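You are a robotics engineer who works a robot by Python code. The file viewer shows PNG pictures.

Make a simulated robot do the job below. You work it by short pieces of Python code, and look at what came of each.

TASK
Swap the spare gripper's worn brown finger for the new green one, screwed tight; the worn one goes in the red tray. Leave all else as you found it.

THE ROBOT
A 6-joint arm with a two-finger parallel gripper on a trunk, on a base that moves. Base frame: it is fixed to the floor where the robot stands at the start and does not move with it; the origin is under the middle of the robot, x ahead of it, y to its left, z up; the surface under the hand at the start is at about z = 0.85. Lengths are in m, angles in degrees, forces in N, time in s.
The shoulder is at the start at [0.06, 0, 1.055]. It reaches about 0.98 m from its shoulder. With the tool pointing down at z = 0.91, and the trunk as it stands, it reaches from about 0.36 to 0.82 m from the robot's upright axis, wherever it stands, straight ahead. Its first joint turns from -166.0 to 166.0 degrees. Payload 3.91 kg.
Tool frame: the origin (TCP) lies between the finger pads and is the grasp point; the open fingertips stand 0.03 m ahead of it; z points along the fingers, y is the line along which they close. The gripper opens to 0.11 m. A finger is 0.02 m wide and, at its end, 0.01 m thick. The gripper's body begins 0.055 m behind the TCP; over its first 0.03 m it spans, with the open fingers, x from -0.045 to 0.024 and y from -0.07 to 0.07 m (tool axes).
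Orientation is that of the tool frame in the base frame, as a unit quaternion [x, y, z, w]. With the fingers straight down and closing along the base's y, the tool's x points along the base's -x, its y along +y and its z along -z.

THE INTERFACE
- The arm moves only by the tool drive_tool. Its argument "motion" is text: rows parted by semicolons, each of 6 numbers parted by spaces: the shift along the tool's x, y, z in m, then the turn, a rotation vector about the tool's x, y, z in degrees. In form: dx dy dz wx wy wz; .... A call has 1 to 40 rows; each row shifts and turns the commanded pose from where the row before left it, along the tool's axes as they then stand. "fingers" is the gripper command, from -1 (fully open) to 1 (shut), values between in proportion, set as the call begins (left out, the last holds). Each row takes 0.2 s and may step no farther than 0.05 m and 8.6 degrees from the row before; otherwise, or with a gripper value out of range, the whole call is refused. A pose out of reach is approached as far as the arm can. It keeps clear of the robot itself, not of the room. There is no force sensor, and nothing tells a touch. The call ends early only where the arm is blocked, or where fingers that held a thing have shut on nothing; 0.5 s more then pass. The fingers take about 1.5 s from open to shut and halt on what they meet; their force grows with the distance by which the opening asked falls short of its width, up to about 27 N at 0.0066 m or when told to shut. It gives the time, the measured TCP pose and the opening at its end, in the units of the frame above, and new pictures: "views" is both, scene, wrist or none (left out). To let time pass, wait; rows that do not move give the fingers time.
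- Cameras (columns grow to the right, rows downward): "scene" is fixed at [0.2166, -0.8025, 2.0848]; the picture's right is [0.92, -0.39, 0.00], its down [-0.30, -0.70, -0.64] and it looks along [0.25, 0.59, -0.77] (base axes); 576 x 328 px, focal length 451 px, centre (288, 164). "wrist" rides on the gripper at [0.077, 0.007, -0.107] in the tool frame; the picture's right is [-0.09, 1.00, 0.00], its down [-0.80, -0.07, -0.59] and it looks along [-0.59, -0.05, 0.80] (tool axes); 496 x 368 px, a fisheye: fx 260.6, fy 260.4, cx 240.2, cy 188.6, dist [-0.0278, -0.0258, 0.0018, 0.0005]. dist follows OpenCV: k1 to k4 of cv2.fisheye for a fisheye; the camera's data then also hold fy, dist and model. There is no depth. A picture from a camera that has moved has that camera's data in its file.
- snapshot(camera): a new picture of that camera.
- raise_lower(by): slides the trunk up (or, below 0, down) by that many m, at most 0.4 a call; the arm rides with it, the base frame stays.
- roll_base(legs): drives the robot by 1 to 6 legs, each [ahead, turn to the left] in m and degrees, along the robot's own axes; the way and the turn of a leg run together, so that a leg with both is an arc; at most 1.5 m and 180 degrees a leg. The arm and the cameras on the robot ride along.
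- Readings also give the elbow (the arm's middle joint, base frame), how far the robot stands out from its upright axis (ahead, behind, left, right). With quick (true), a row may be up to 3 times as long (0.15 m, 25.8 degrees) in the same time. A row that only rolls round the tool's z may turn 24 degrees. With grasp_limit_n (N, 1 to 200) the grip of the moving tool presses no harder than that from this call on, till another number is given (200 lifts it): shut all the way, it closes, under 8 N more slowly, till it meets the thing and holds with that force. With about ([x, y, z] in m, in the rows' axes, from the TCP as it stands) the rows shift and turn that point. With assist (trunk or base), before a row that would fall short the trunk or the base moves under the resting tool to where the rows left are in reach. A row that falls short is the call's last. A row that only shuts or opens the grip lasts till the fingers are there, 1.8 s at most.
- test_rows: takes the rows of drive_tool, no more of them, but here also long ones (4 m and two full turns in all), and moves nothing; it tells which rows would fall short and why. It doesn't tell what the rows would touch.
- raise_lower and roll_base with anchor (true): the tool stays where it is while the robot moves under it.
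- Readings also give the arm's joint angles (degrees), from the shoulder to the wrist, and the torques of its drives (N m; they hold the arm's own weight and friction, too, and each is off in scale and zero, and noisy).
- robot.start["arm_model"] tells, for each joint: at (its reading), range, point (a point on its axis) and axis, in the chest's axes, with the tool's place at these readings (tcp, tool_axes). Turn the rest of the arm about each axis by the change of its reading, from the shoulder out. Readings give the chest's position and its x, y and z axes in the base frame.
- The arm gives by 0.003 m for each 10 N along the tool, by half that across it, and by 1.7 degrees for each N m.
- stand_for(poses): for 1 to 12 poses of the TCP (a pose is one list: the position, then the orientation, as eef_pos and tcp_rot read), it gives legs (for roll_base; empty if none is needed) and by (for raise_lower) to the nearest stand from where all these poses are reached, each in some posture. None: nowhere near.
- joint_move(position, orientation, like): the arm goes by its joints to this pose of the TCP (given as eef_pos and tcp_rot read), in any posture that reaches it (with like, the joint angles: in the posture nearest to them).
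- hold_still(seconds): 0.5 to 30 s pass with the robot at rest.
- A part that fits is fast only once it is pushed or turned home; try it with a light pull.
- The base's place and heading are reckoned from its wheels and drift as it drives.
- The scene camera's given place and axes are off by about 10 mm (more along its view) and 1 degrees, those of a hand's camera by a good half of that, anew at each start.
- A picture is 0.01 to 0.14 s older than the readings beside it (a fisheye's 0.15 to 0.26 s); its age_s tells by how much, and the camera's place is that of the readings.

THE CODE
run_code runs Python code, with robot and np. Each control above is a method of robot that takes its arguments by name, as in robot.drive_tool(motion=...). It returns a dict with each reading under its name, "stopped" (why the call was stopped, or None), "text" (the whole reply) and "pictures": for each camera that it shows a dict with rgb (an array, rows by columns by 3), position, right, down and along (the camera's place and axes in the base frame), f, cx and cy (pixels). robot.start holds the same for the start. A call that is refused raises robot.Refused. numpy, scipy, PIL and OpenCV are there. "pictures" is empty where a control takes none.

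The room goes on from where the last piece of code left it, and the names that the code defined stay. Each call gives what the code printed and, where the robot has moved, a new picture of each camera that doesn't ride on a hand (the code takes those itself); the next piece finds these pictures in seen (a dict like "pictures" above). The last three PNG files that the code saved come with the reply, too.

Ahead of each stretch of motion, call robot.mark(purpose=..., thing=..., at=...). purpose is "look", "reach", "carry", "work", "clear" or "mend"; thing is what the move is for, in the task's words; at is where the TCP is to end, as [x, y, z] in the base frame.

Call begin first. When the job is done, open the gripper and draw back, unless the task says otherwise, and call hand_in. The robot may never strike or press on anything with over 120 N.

Request:
begin()

```text
The code runs in /workdir/runs/start0.
clock: 0.0
eef_pos: [0.4852, -0.1082, 1.1496]
tcp_rot: [0.0, 1.0, 0.0, -0.001]
gripper_width: 0.1102
joint angles: [14.2, 6.0, 0.0, 104.5, 0.0, 69.6, -14.2]
joint torques: [0.4, -10.91, -1.15, -10.32, 0.11, -0.03, -0.09]
elbow: [0.138, -0.0195, 1.4464]
trunk travel left (down, up): [-0.48, 0.13]
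robot x, y, heading: [-0.0018, -0.0003, -0.0]
stands out: [0.533, 0.26, 0.263, 0.263]
chest position: [-0.0004, -0.0005, 1.055]
chest axes: [[1.0, 0.0, -0.0001], [0.0, 1.0, 0.0], [0.0001, 0.0, 1.0]]
at 0 s; pictures: scene
```

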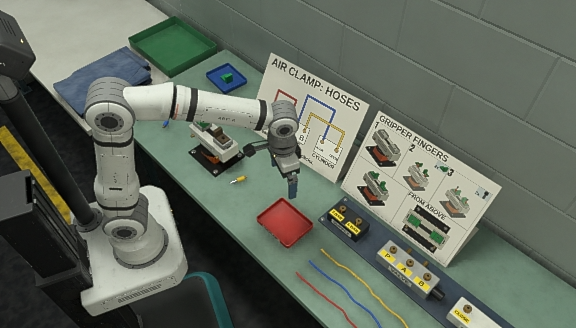

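```python
from PIL import Image
import cv2
print(robot.start.keys())
print(robot.start['text'])
print(robot.start['arm_model'])
s=robot.snapshot(camera='scene'); w=robot.snapshot(camera='wrist')
S=s['pictures']['scene']; W=w['pictures']['wrist']
print({k:v for k,v in S.items() if k!='rgb'}); print({k:v for k,v in W.items() if k!='rgb'})
def save(p,name,box=None,k=3):
    im=Image.fromarray(np.asarray(p['rgb'] if isinstance(p,dict) else p).astype(np.uint8))
    if box: im=im.crop(box)
    im.resize((int(im.width*k),int(im.height*k)),Image.LANCZOS).save(name)
save(S,'a.png',(150,50,330,230),6); save(S,'b.png',(330,100,510,280),6); save(W,'c.png',None,2.5)
```

```text
dict_keys(['stopped', 'text', 'clock', 'eef_pos', 'tcp_rot', 'gripper_width', 'joint angles', 'joint torques', 'elbow', 'trunk travel left (down, up)', 'robot x, y, heading', 'stands out', 'chest position', 'chest axes', 'pictures', 'arm_model'])
clock: 0.0
eef_pos: [0.4852, -0.1082, 1.1496]
tcp_rot: [0.0, 1.0, 0.0, -0.001]
gripper_width: 0.1102
joint angles: [14.2, 6.0, 0.0, 104.5, 0.0, 69.6, -14.2]
joint torques: [0.4, -10.91, -1.15, -10.32, 0.11, -0.03, -0.09]
elbow: [0.138, -0.0195, 1.4464]
trunk travel left (down, up): [-0.48, 0.13]
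robot x, y, heading: [-0.0018, -0.0003, -0.0]
stands out: [0.533, 0.26, 0.263, 0.263]
chest position: [-0.0004, -0.0005, 1.055]
chest axes: [[1.0, 0.0, -0.0001], [0.0, 1.0, 0.0], [0.0001, 0.0, 1.0]]
{'at': [14.2, 5.96, 0.0, 104.47, -0.01, 69.57, -14.19], 'range': [[-164.0, 164.0], [-84.0, 118.0], [0.0, 0.0], [2.0, 147.0], [-164.0, 164.0], [-115.0, 115.0], [-172.0, 172.0]], 'point': [[0.0599, 0.0, -0.1598], [0.0599, 0.0, 0.0002], [0.072, -0.0031, 0.1195], [0.1366, -0.0194, 0.3941], [0.2569, -0.0499, 0.3882], [0.4855, -0.1077, 0.3004], [0.4855, -0.1077, 0.2304]], 'axis': [[0.0001, 0.0, -1.0], [0.2453, 0.9695, 0.0], [0.0, 0.0, 0.0], [0.2453, 0.9695, 0.0], [0.9085, -0.2298, -0.349], [0.2452, 0.9695, -0.0001], [0.0001, -0.0001, -1.0]], 'slides': [False, False, False, False, False, False, False], 'tcp': [0.4855, -0.1077, 0.0954], 'tool_axes': [[-1.0, 0.0001, -0.0001], [0.0001, 1.0, -0.0001], [0.0001, -0.0001, -1.0]]}
{'position': array([ 0.2166, -0.8025,  2.0848]), 'right': array([ 0.919 , -0.3943,  0.    ]), 'down': array([-0.3024, -0.7047, -0.6418]), 'along': array([ 0.2531,  0.5898, -0.7668]), 'f': 450.6, 'cx': 288.0, 'cy': 164.0, 'age_s': 0.06}
{'position': array([ 0.4088, -0.1007,  1.2565]), 'right': array([8.790e-02, 9.961e-01, 1.000e-04]), 'down': array([ 0.8014, -0.0707,  0.594 ]), 'along': array([ 0.5917, -0.0521, -0.8045]), 'f': 260.6, 'cx': 240.2, 'cy': 188.6, 'fy': 260.4, 'dist': array([-0.0278, -0.0258,  0.0018,  0.0005]), 'model': 'fisheye', 'age_s': 0.186}
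at 0 s; pictures: a.png, b.png, c.png
```

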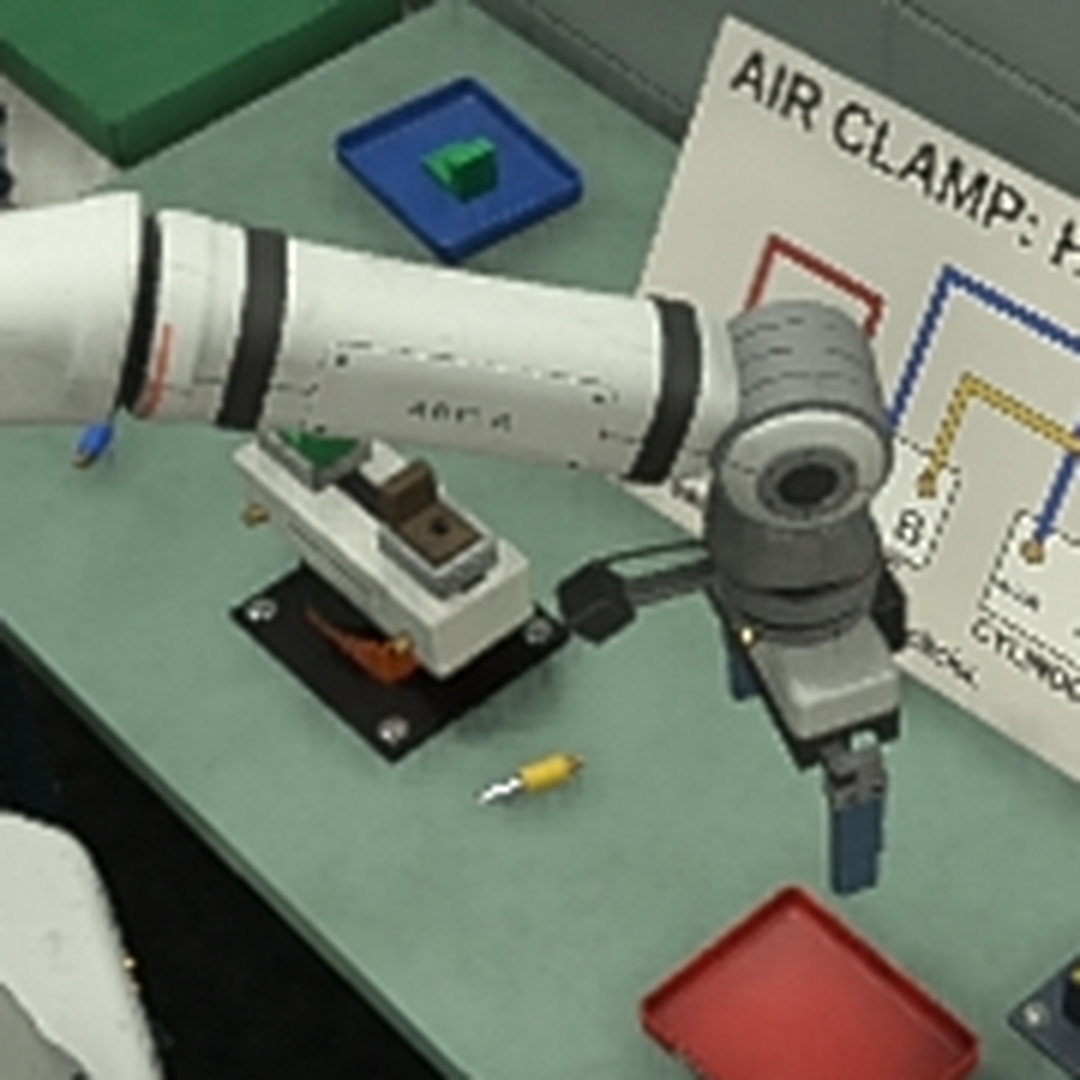

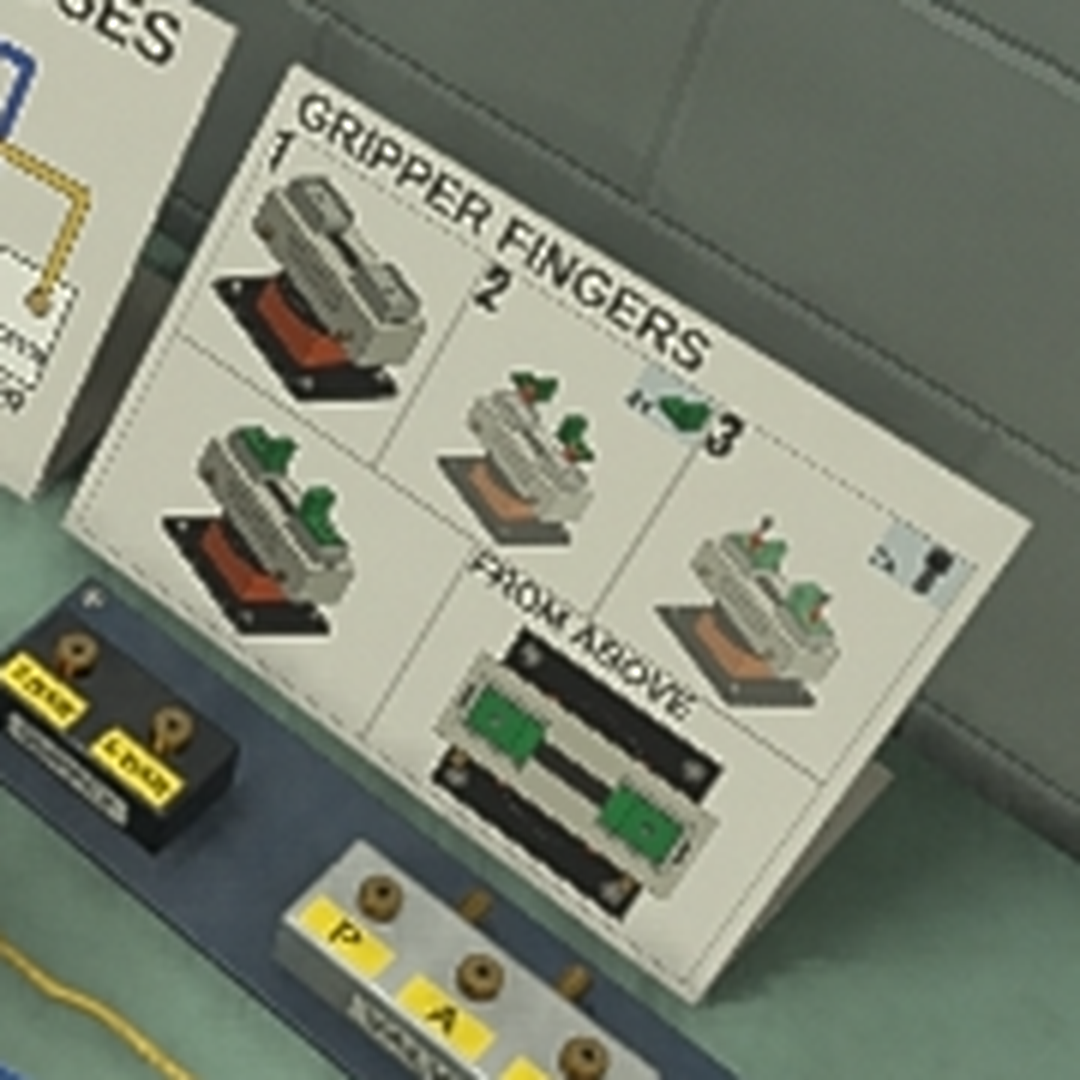

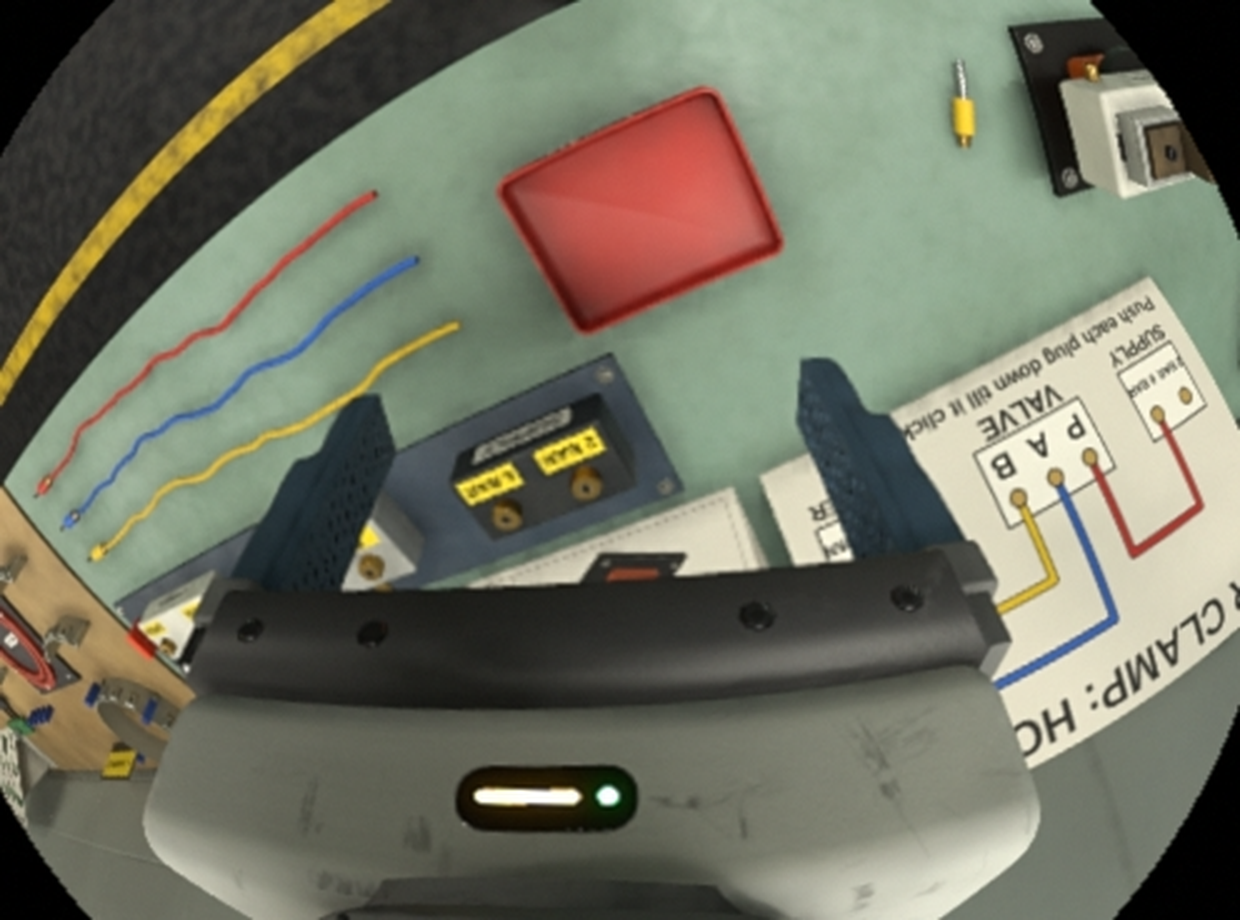

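```python
def multi(cam,n=8):
    ps=[robot.snapshot(camera=cam)['pictures'][cam] for i in range(n)]
    p=dict(ps[-1]); p['rgb']=np.mean([q['rgb'].astype(float) for q in ps],0); return p
S=multi('scene'); W=multi('wrist')
save(S,'a.png',None,3); save(W,'b.png',(350,0,496,110),8); save(S,'c.png',(40,20,260,170),6)
```

```text
at 0 s; pictures: a.png, b.png, c.png
```

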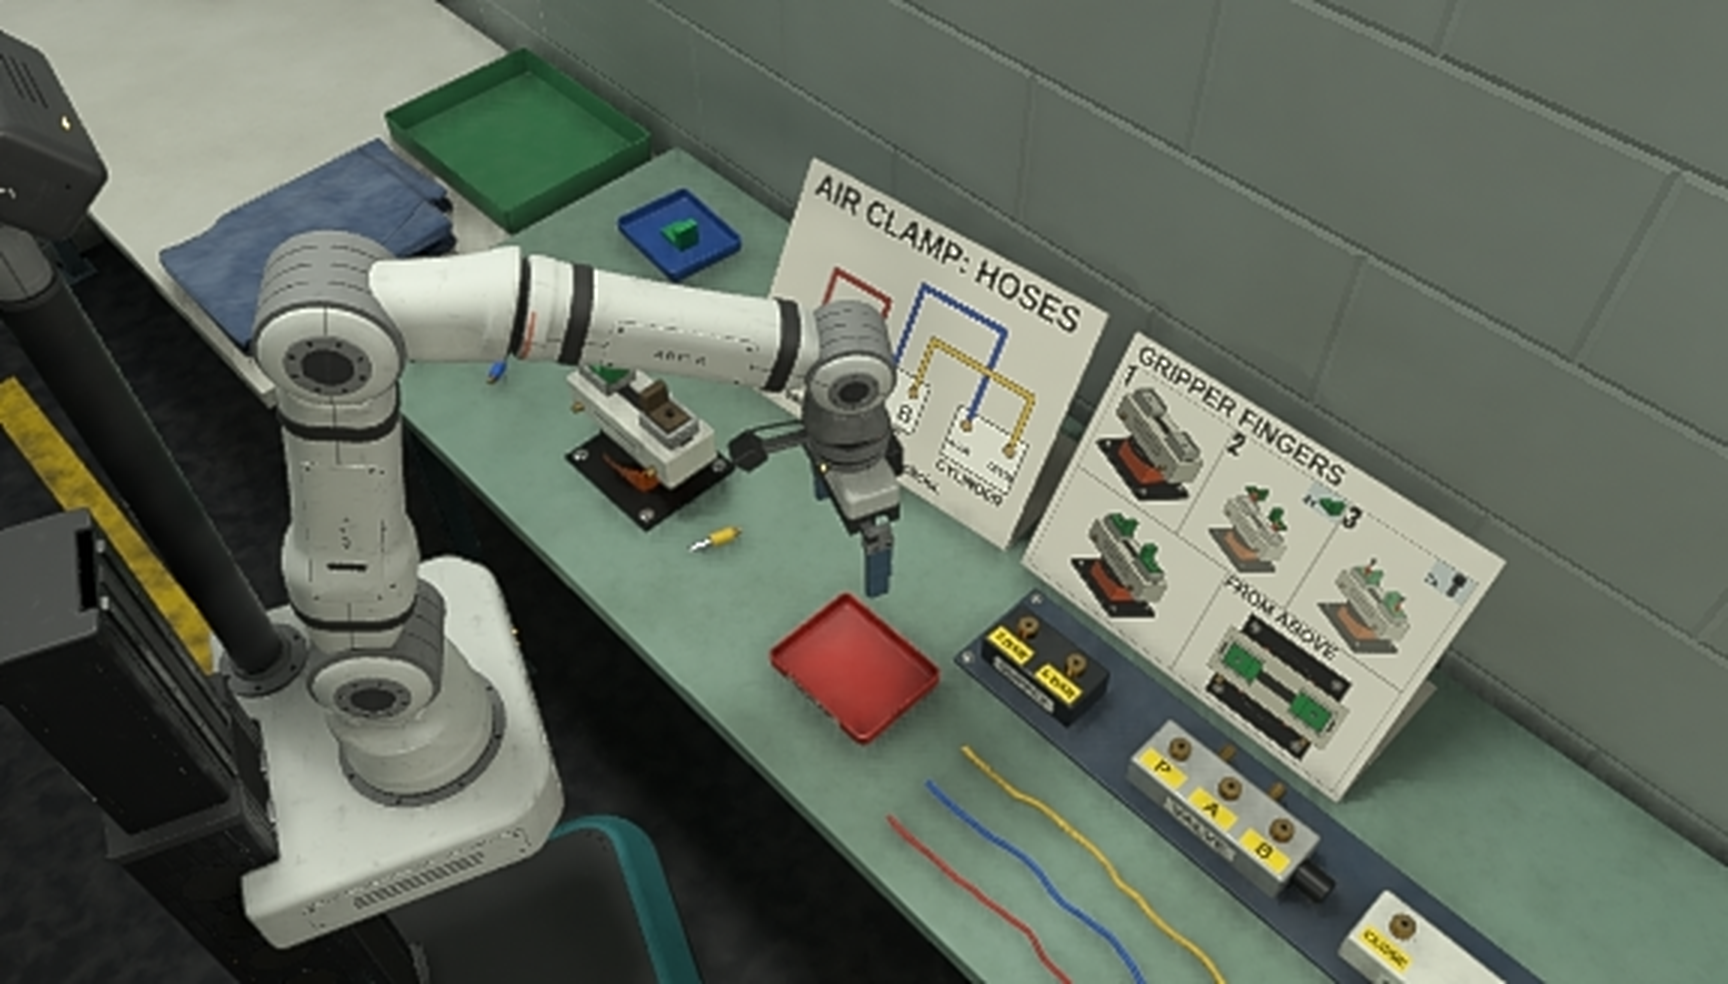

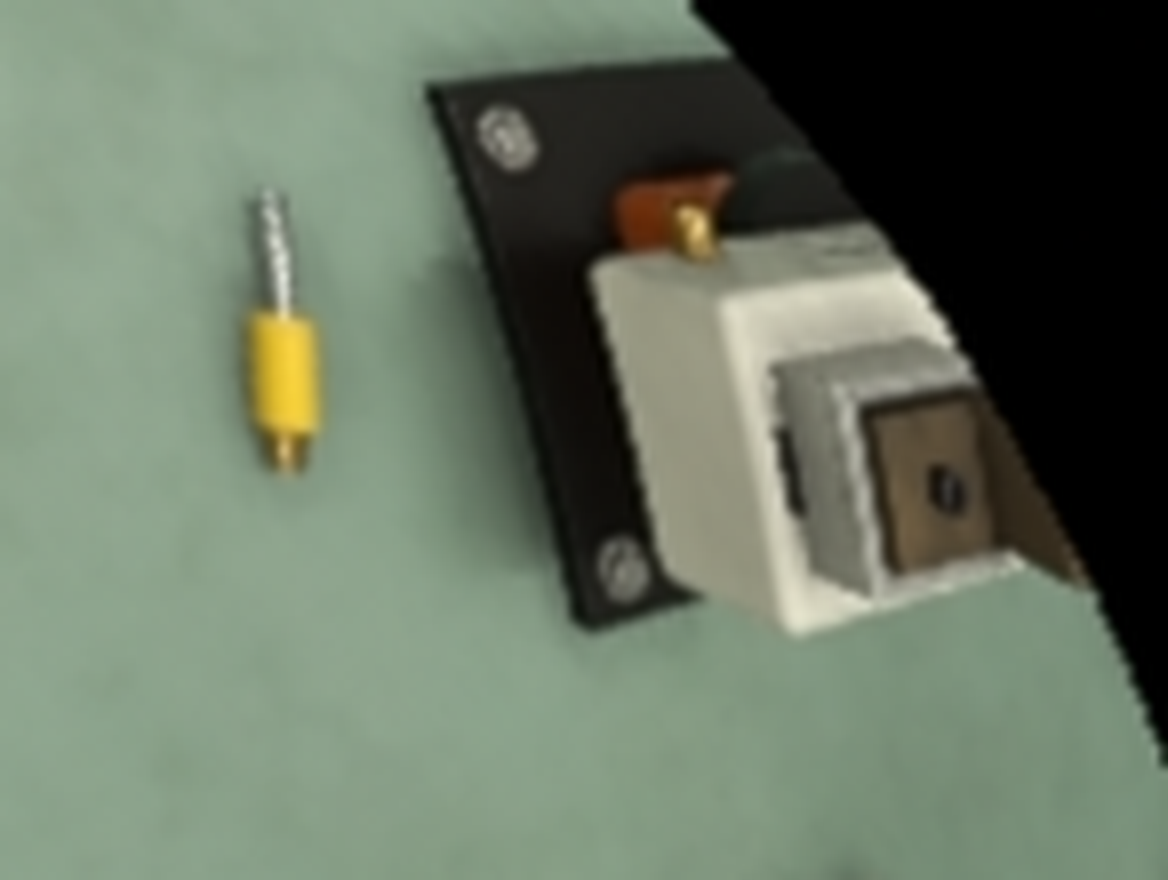

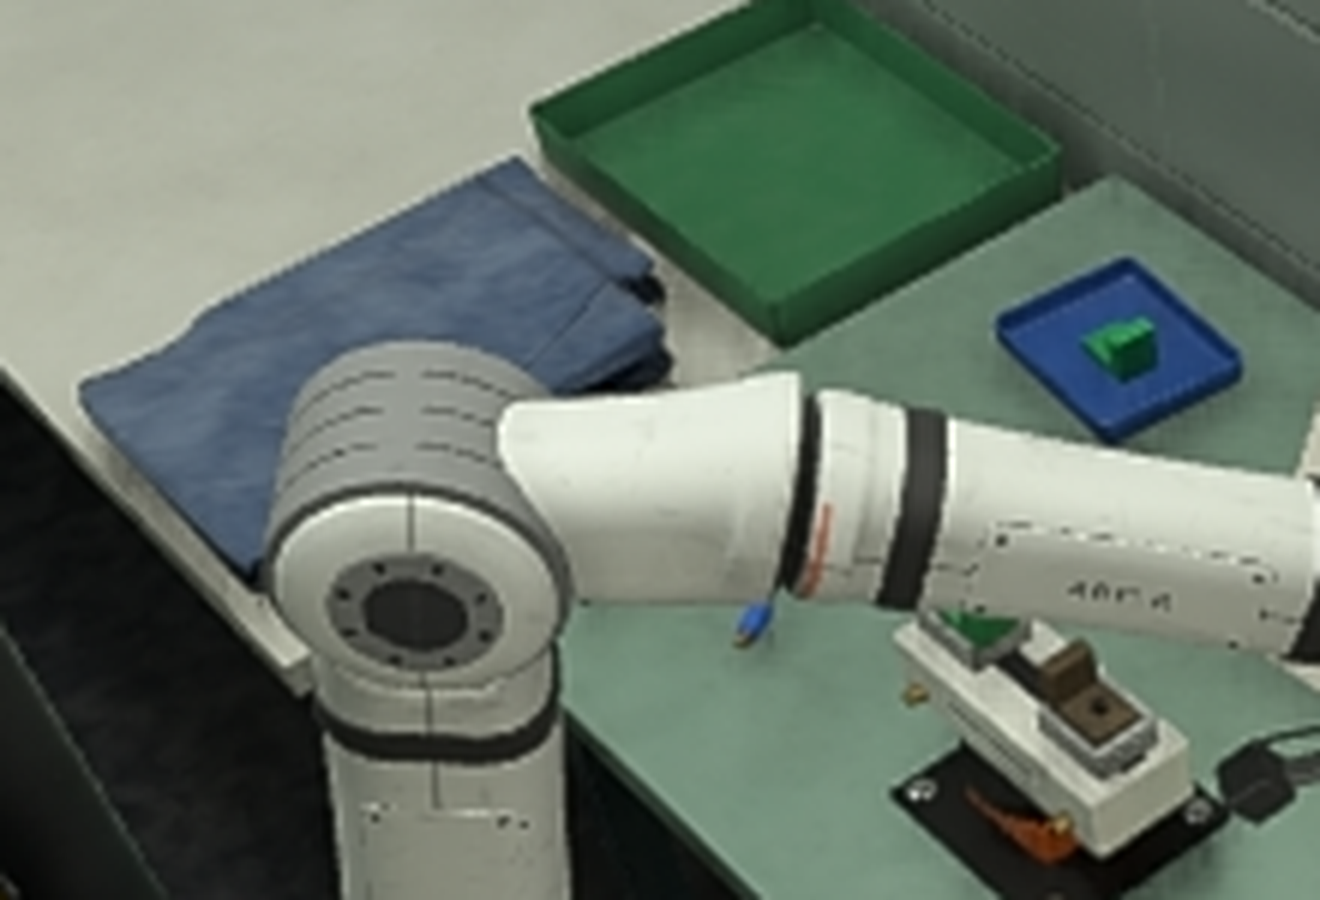

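```python
from scipy.spatial.transform import Rotation as Rot, Slerp
np.set_printoptions(precision=4,suppress=True)
def camR(p): return np.array([p['right'],p['down'],p['along']]).T
def ray(p,u,v):
    if p.get('model')=='fisheye':
        K=np.array([[p['f'],0,p['cx']],[0,p['fy'],p['cy']],[0,0,1]])
        xd=(u-p['cx'])/p['f']; yd=(v-p['cy'])/p['fy']; td=np.hypot(xd,yd); t=td; k=p['dist']
        for i in range(30):
            t=t-(t*(1+k[0]*t**2+k[1]*t**4+k[2]*t**6+k[3]*t**8)-td)/(1+3*k[0]*t**2+5*k[1]*t**4+7*k[2]*t**6+9*k[3]*t**8)
        s=np.sin(t)/max(td,1e-9); d=np.array([xd*s,yd*s,np.cos(t)])
    else:
        d=np.array([(u-p['cx'])/p['f'],(v-p['cy'])/p['f'],1.]); d/=np.linalg.norm(d)
    return camR(p)@d
def hit(p,u,v,z):
    d=ray(p,u,v); o=np.array(p['position']); return o+d*(z-o[2])/d[2]
def proj(p,X):
    X=np.asarray(X,float); c=(X-np.array(p['position']))@camR(p)
    if p.get('model')=='fisheye':
        r=np.hypot(c[...,0],c[...,1]); t=np.arctan2(r,c[...,2]); k=p['dist']
        td=t*(1+k[0]*t**2+k[1]*t**4+k[2]*t**6+k[3]*t**8); s=td/np.maximum(r,1e-12)
        return np.stack([p['cx']+p['f']*c[...,0]*s,p['cy']+p['fy']*c[...,1]*s],-1)
    return np.stack([p['cx']+p['f']*c[...,0]/c[...,2],p['cy']+p['f']*c[...,1]/c[...,2]],-1)
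def tri(obs):
    A=np.zeros((3,3)); b=np.zeros(3)
    for p,u,v in obs:
        d=ray(p,u,v); M=np.eye(3)-np.outer(d,d); A+=M; b+=M@np.array(p['position'])
    X=np.linalg.solve(A,b); return X,[np.round(proj(p,X)-[u,v],1) for p,u,v in obs]
for n,(a,b) in dict(plate_bolt=((150+392/6,50+731/6),(350+507/8,137/8)),bolt2=((150+538/6,50+631/6),(350+622/8,569/8)),screw=((150+438/6,50+526/6),(350+946/8,490/8)),yellow=((150+545/6,50+771/6),(350+284/8,372/8)),tray=((150+790/6,50+887/6),(712/2.5,89/2.5))).items():
    print(n,tri([(S,*a),(W,*b)]))
for n,a in dict(green=(150+462/6,50+180/6),blue=(150+95/6,50+440/6),red=(853/3,672/3),hid1=(180,100),hid2=(230,110),edge1=(402/3,425/3),edge2=(975/3,975/3),card1=(1005/3,547/3),bolt3=(150+260/6,50+610/6)).items(): print(n,hit(S,*a,0.85))
```

```text
plate_bolt (array([0.3682, 0.1641, 0.9096]), [array([0.5, 0.3]), array([ 0.8, -0.5])])
bolt2 (array([0.429 , 0.0405, 1.096 ]), [array([1.1, 0.7]), array([ 3.4, -1.9])])
screw (array([0.4163, 0.2069, 1.0066]), [array([-0.6,  1.9]), array([3. , 3.9])])
yellow (array([0.4298, 0.0866, 0.9378]), [array([-0.6, -0.6]), array([-1.7,  0.6])])
tray (array([ 0.4593, -0.0814,  1.0283]), [array([-15. ,  -0.3]), array([-17.6,  43.1])])
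green [0.5697 0.6754 0.85  ]
blue [0.271  0.5219 0.85  ]
red [ 0.5141 -0.0793  0.85  ]
hid1 [0.3551 0.6311 0.85  ]
hid2 [0.5228 0.4952 0.85  ]
edge1 [0.1393 0.4735 0.85  ]
edge2 [ 0.49   -0.4236  0.85  ]
card1 [0.7409 0.0073 0.85  ]
bolt3 [0.3292 0.3379 0.85  ]
at 0 s; pictures: none, as the robot has not moved
```

```python
for n,(a,b) in dict(plate_bolt=((150+392/6,50+731/6),(350+507/8,137/8)),bolt2=((150+538/6,50+631/6),(350+622/8,569/8)),yellow=((150+545/6,50+771/6),(350+284/8,372/8)),tray=((150+790/6,50+887/6),(781/2.5,245/2.5))).items():
    print(n,hit(S,*a,0.856),hit(W,*b,0.856))
for z in (0.93,0.95,0.97): print(hit(S,150+438/6,50+526/6,z),hit(W,350+946/8,490/8,z))
def ortho(p,c,z,half,px=900,ang=0):
    # top view: picture up = +x (turned by ang), right = -y
    g=(np.arange(px)-px/2+.5)*2*half/px
    U,V=np.meshgrid(g,g); a=np.radians(ang)
    ex=np.array([np.cos(a),np.sin(a)]); ey=np.array([-np.sin(a),np.cos(a)])
    X=np.stack([c[0]-V*ex[0]-U*ey[0],c[1]-V*ex[1]-U*ey[1],np.full_like(U,z)],-1)
    uv=proj(p,X).astype(np.float32)
    return cv2.remap(np.asarray(p['rgb']).astype(np.float32),uv[...,0],uv[...,1],cv2.INTER_CUBIC).clip(0,255).astype(np.uint8)
Image.fromarray(ortho(S,(0.45,0.25),0.85,0.6,1200)).save('a.png')
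```

```text
plate_bolt [0.374  0.2102 0.856 ] [0.3634 0.2029 0.856 ]
bolt2 [0.478  0.2498 0.856 ] [0.4648 0.2424 0.856 ]
yellow [0.4463 0.1469 0.856 ] [0.4336 0.1381 0.856 ]
tray [0.5445 0.0153 0.856 ] [0.5323 0.0055 0.856 ]
[0.4354 0.2867 0.93  ] [0.4136 0.29   0.93  ]
[0.4317 0.2678 0.95  ] [0.4133 0.2661 0.95  ]
[0.4279 0.249  0.97  ] [0.413  0.2422 0.97  ]
at 0 s; pictures: a.png
```

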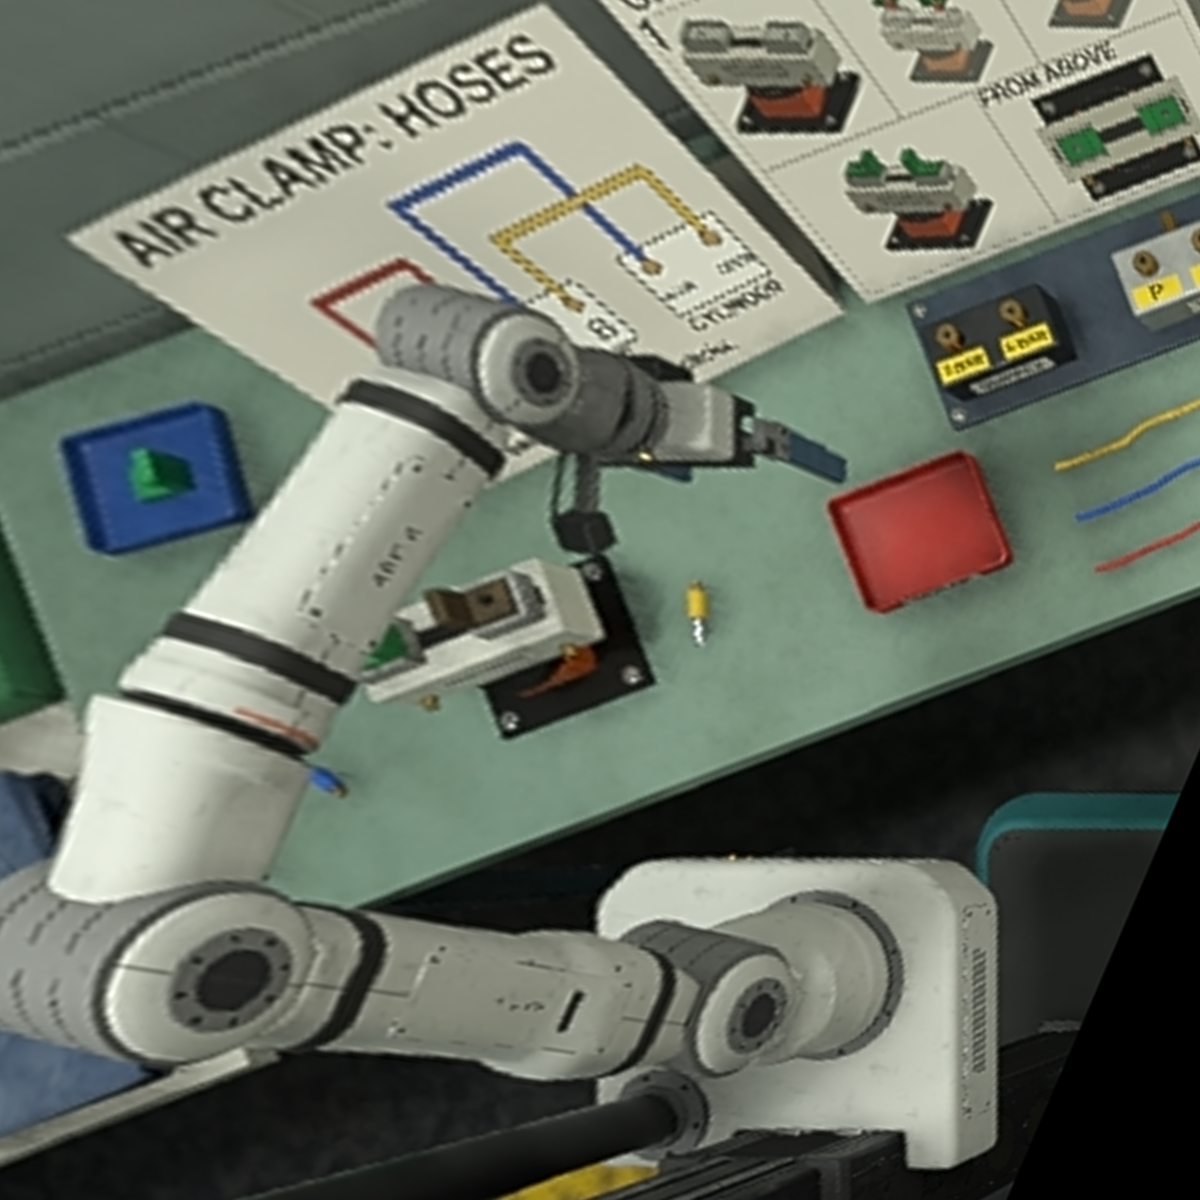

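```python
R0=Rot.from_quat([0,1,0,0])
def Ry(yaw): return Rot.from_euler('z',yaw,degrees=True)*R0
last=robot.start
cmd=[np.array(last['eef_pos']),Rot.from_quat(last['tcp_rot'])]
def rows_from(poses,start=None):
    p,R=start or cmd; out=[]
    for q,Q in poses:
        out.append(np.r_[R.inv().apply(q-p),(R.inv()*Q).as_rotvec(degrees=True)]); p,R=q,Q
    return out
def txt(rows): return '; '.join(' '.join('%.6f'%x for x in r) for r in rows)
def plan(wps,v=0.04,w=8.0,start=None,blend=0.0):
    p,R=start or cmd
    P=[np.array(p)]+[np.array(a,float) for a,b in wps]; Q=[R]
    for a,b in wps: Q.append(Q[-1] if b is None else b)
    L=[max(np.linalg.norm(P[i+1]-P[i])/v,np.degrees((Q[i].inv()*Q[i+1]).magnitude())/w,1e-6) for i in range(len(wps))]
    T=np.r_[0,np.cumsum(L)]; tot=T[-1]
    n=int(np.ceil(tot+1)) if tot>2 else max(1,int(np.ceil(tot)))
    st=np.ones(n)
    if tot>2: st[0]=st[-1]=0.5
    s=np.cumsum(st)/st.sum()*tot; s[-1]=tot
    sl=Slerp(T,Rot.concatenate(Q)); P=np.array(P)
    def pos(t): return np.array([np.interp(t,T,P[:,k]) for k in range(3)])
    out=[]
    for t in s:
        b=min(blend,t,tot-t)
        out.append((np.mean([pos(t+d) for d in np.linspace(-b,b,9)],0),sl(min(t,tot))))
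    return out
def show(r):
    R=Rot.from_quat(r['tcp_rot']); e=(R*R0.inv()).as_euler('ZYX',degrees=True)
    print('t',r['clock'],'pos',r['eef_pos'],'ypr',e.round(2),'w',r['gripper_width'],'stop',r['stopped'],'\n  err mm',((np.array(r['eef_pos'])-cmd[0])*1e3).round(1),'deg',(R*cmd[1].inv()).as_rotvec(degrees=True).round(2),'q',r['joint angles'],'tq',r['joint torques'])
def run(poses,**kw):
    global last,cmd
    rows=rows_from(poses)
    for i in range(0,len(rows),40):
        last=robot.drive_tool(motion=txt(rows[i:i+40]),**kw)
        cmd=list(poses[min(i+40,len(rows))-1])
        if last['stopped']:
            show(last); print(last['text']); cmd=[np.array(last['eef_pos']),Rot.from_quat(last['tcp_rot'])]; return last
    show(last); return last
def go(wps,v=0.04,w=8.0,blend=0.0,**kw): return run(plan(wps,v,w,blend=blend),**kw)
W0=W; S0=S
robot.mark(purpose='reach',thing="spare gripper's worn brown finger",at=[0.42,0.31,1.12])
go([((0.42,0.31,1.12),Ry(20))],v=0.045)
W1=multi('wrist'); S1=multi('scene'); save(W1,'a.png',None,3); save(S1,'b.png',(100,20,340,200),5)
```

```text
t 2.8 pos [0.4213, 0.3093, 1.1208] ypr [19.81 -0.09 -0.13] w 0.1102 stop None 
  err mm [ 1.3 -0.7  0.8] deg [-0.09 -0.13 -0.19] q [-40.8, 12.0, 0.0, 101.4, -0.2, 66.5, 21.2] tq [0.89, -12.95, -0.7, -9.75, 0.17, -0.12, -0.07]
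at 3 s; pictures: scene, a.png, b.png
```

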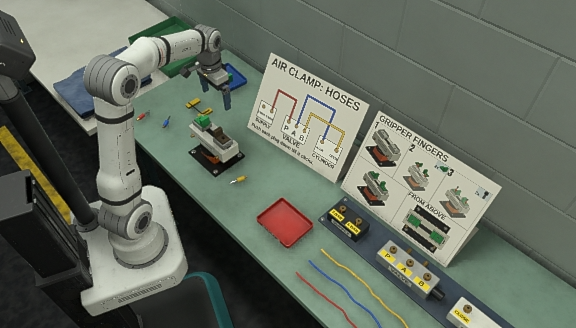

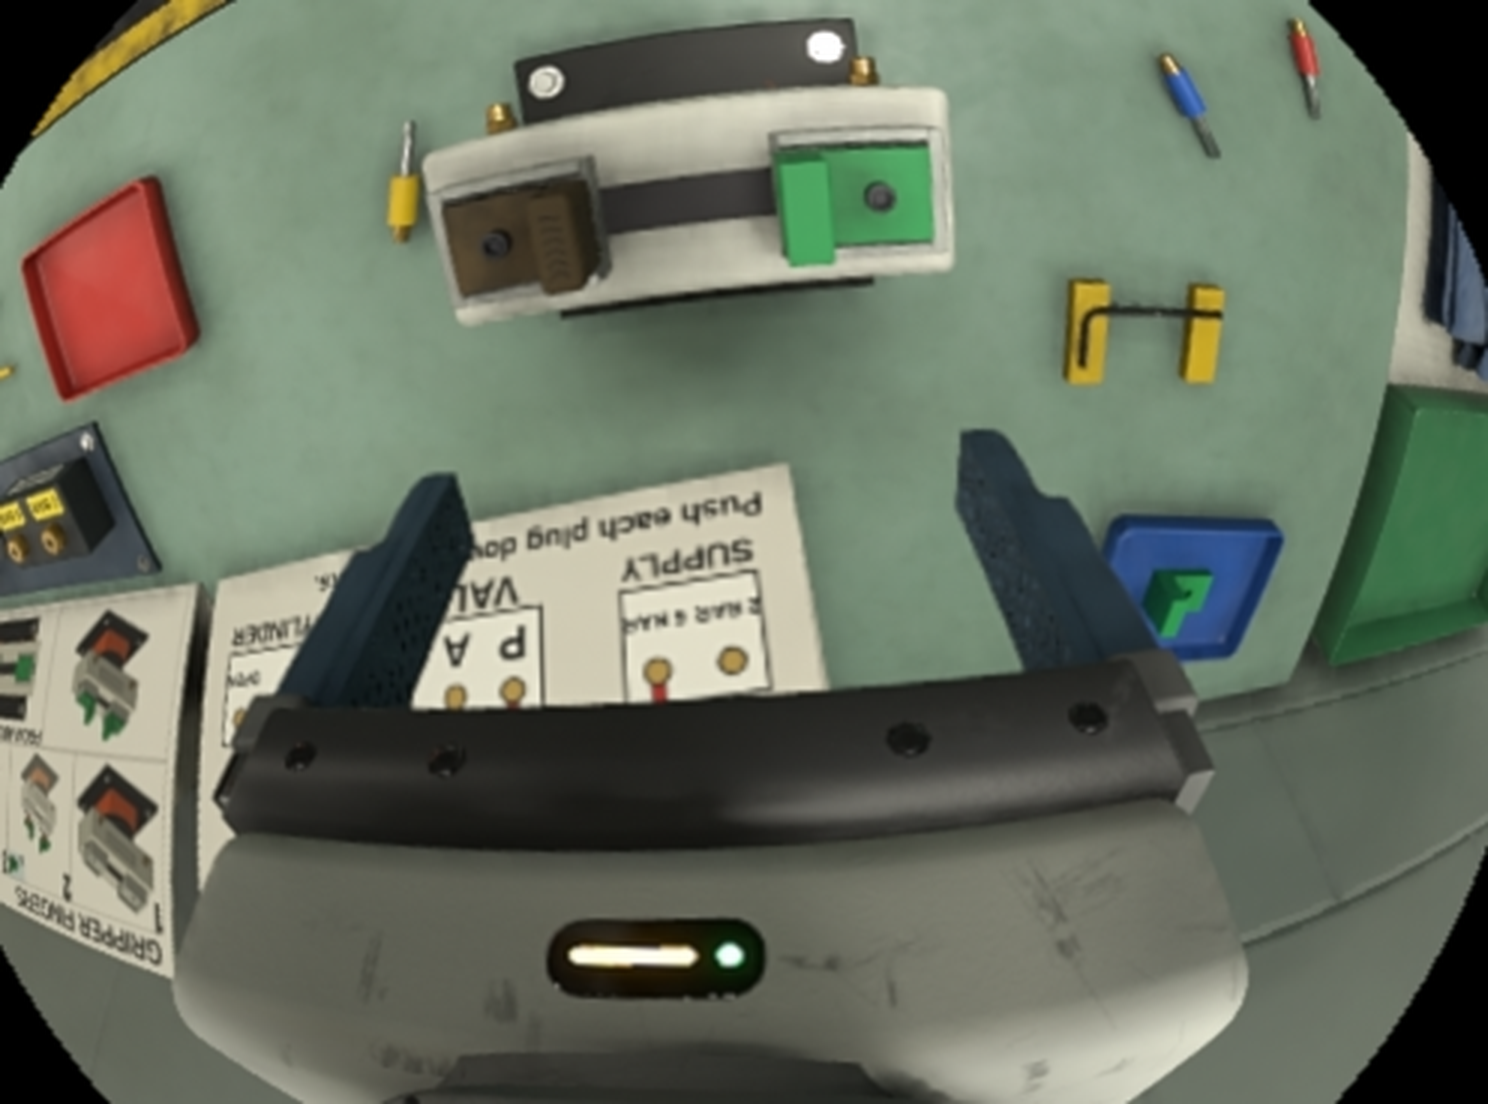

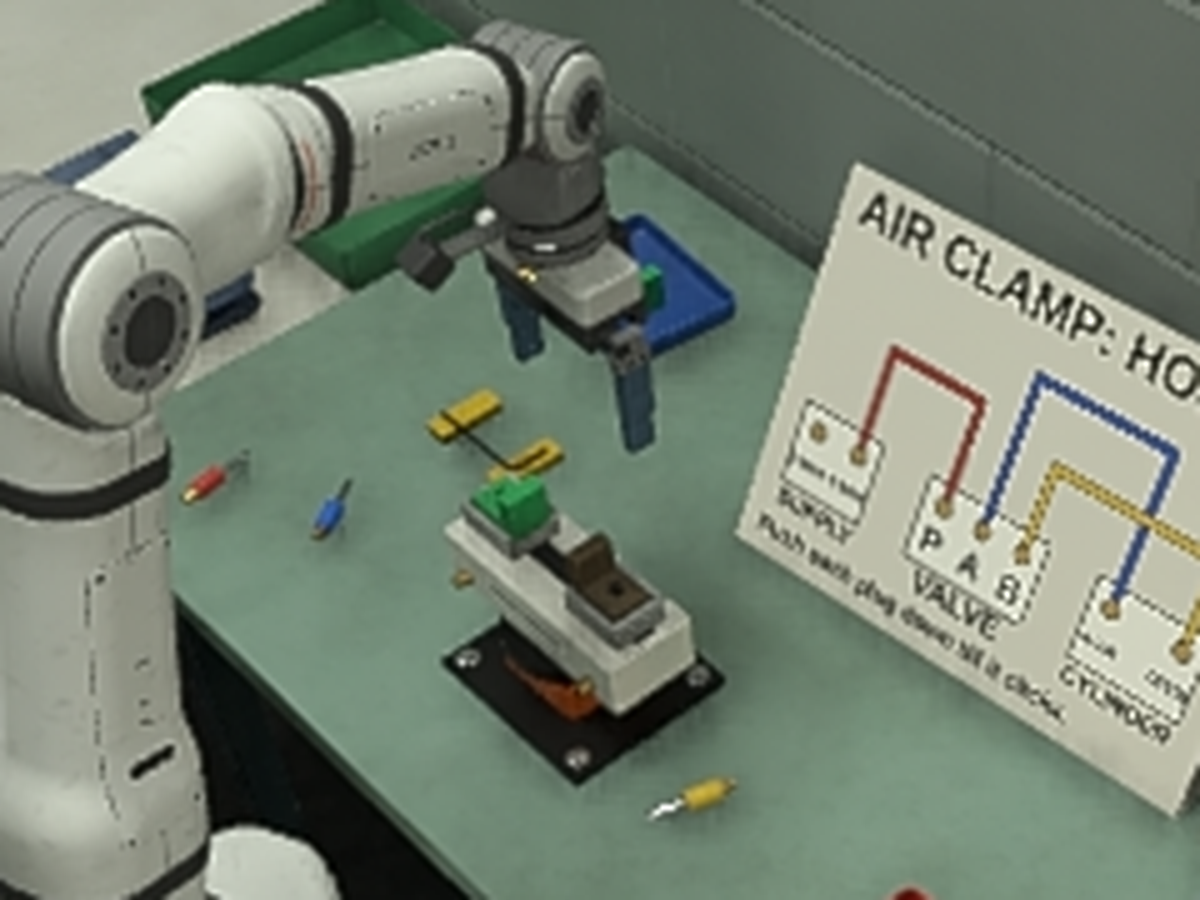

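```python
r1=last
save(W1,'a.png',(130,35,220,115),12); save(W1,'b.png',(340,75,430,145),12); save(W1,'c.png',(355,160,445,230),12)
print(tri([(W0,350+946/8,490/8),(W1,497/3,243/3)]))
print(tri([(W0,350+507/8,137/8),(W1,546/3,81/3)]))
print(tri([(W0,350+284/8,372/8),(W1,403/3,202/3)]))
```

```text
(array([0.4142, 0.2327, 0.9785]), [array([0.2, 0.9]), array([ 0.1, -1.4])])
(array([0.3638, 0.2101, 0.847 ]), [array([0.2, 0.7]), array([ 0.1, -0.9])])
(array([0.4365, 0.1464, 0.8433]), [array([0.3, 1.2]), array([ 0. , -1.3])])
at 3 s; pictures: a.png, b.png, c.png
```

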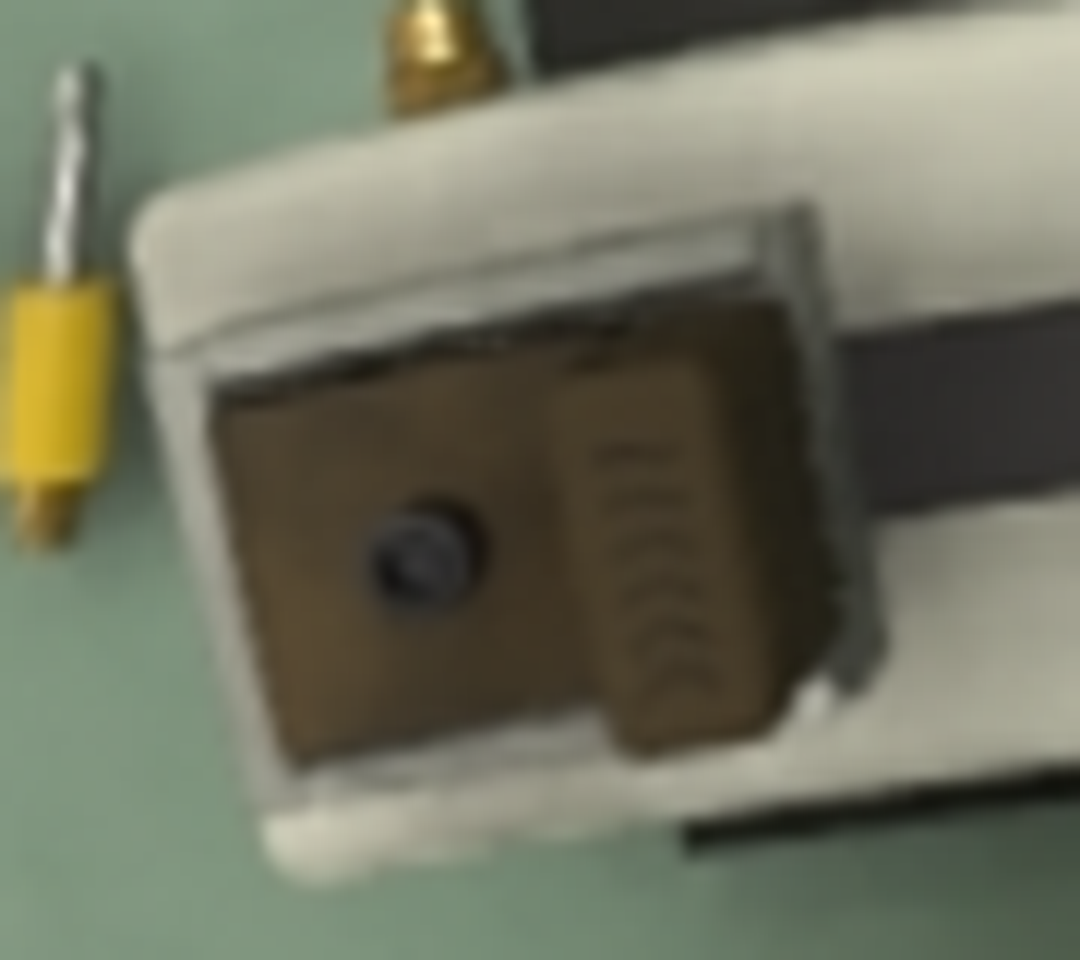

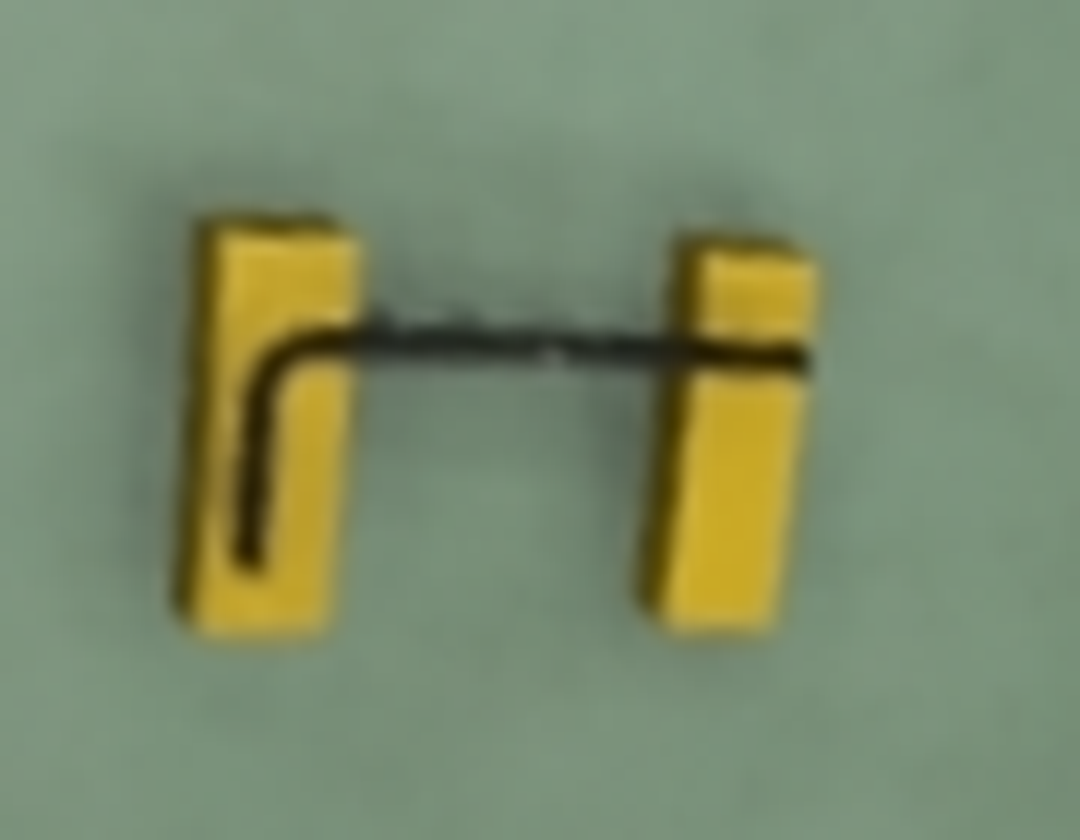

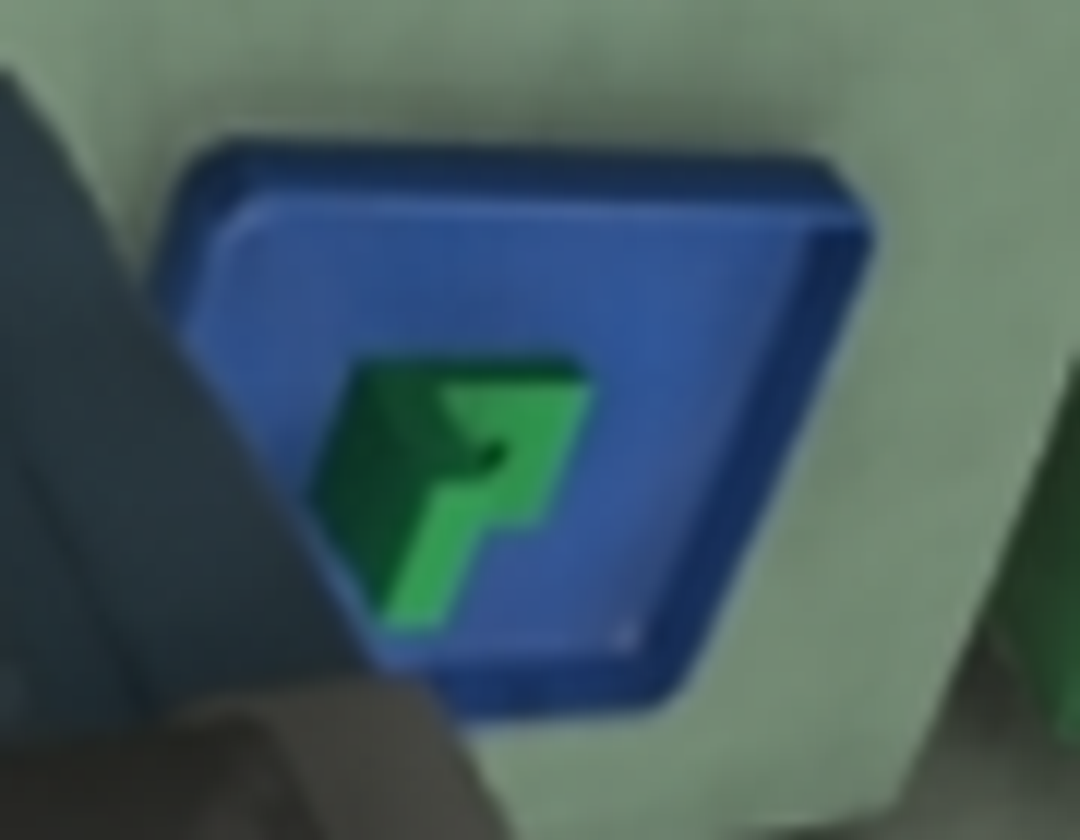

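```python
def grid(im,half,step=0.01):
    im=im.copy(); px=im.shape[0]; n=int(half/step)
    ov=im.copy()
    for i in range(-n,n+1):
        k=int(round(px/2+i*step/half*px/2)); c=(255,0,0) if i==0 else (255,255,255)
        cv2.line(ov,(k,0),(k,px),c,1); cv2.line(ov,(0,k),(px,k),c,1)
    return cv2.addWeighted(im,0.7,ov,0.3,0)
Image.fromarray(grid(ortho(W1,(0.395,0.29),0.978,0.1,1000,20),0.1)).save('a.png')
k=hit(W1,1150/3,320/3,0.855); print(k)
Image.fromarray(grid(ortho(W1,k,0.855,0.1,1000,20),0.1)).save('b.png')
save(S1,'c.png',(175,90,255,180),12)
import time
```

```text
[0.3899 0.5458 0.855 ]
at 3 s; pictures: a.png, b.png, c.png
```

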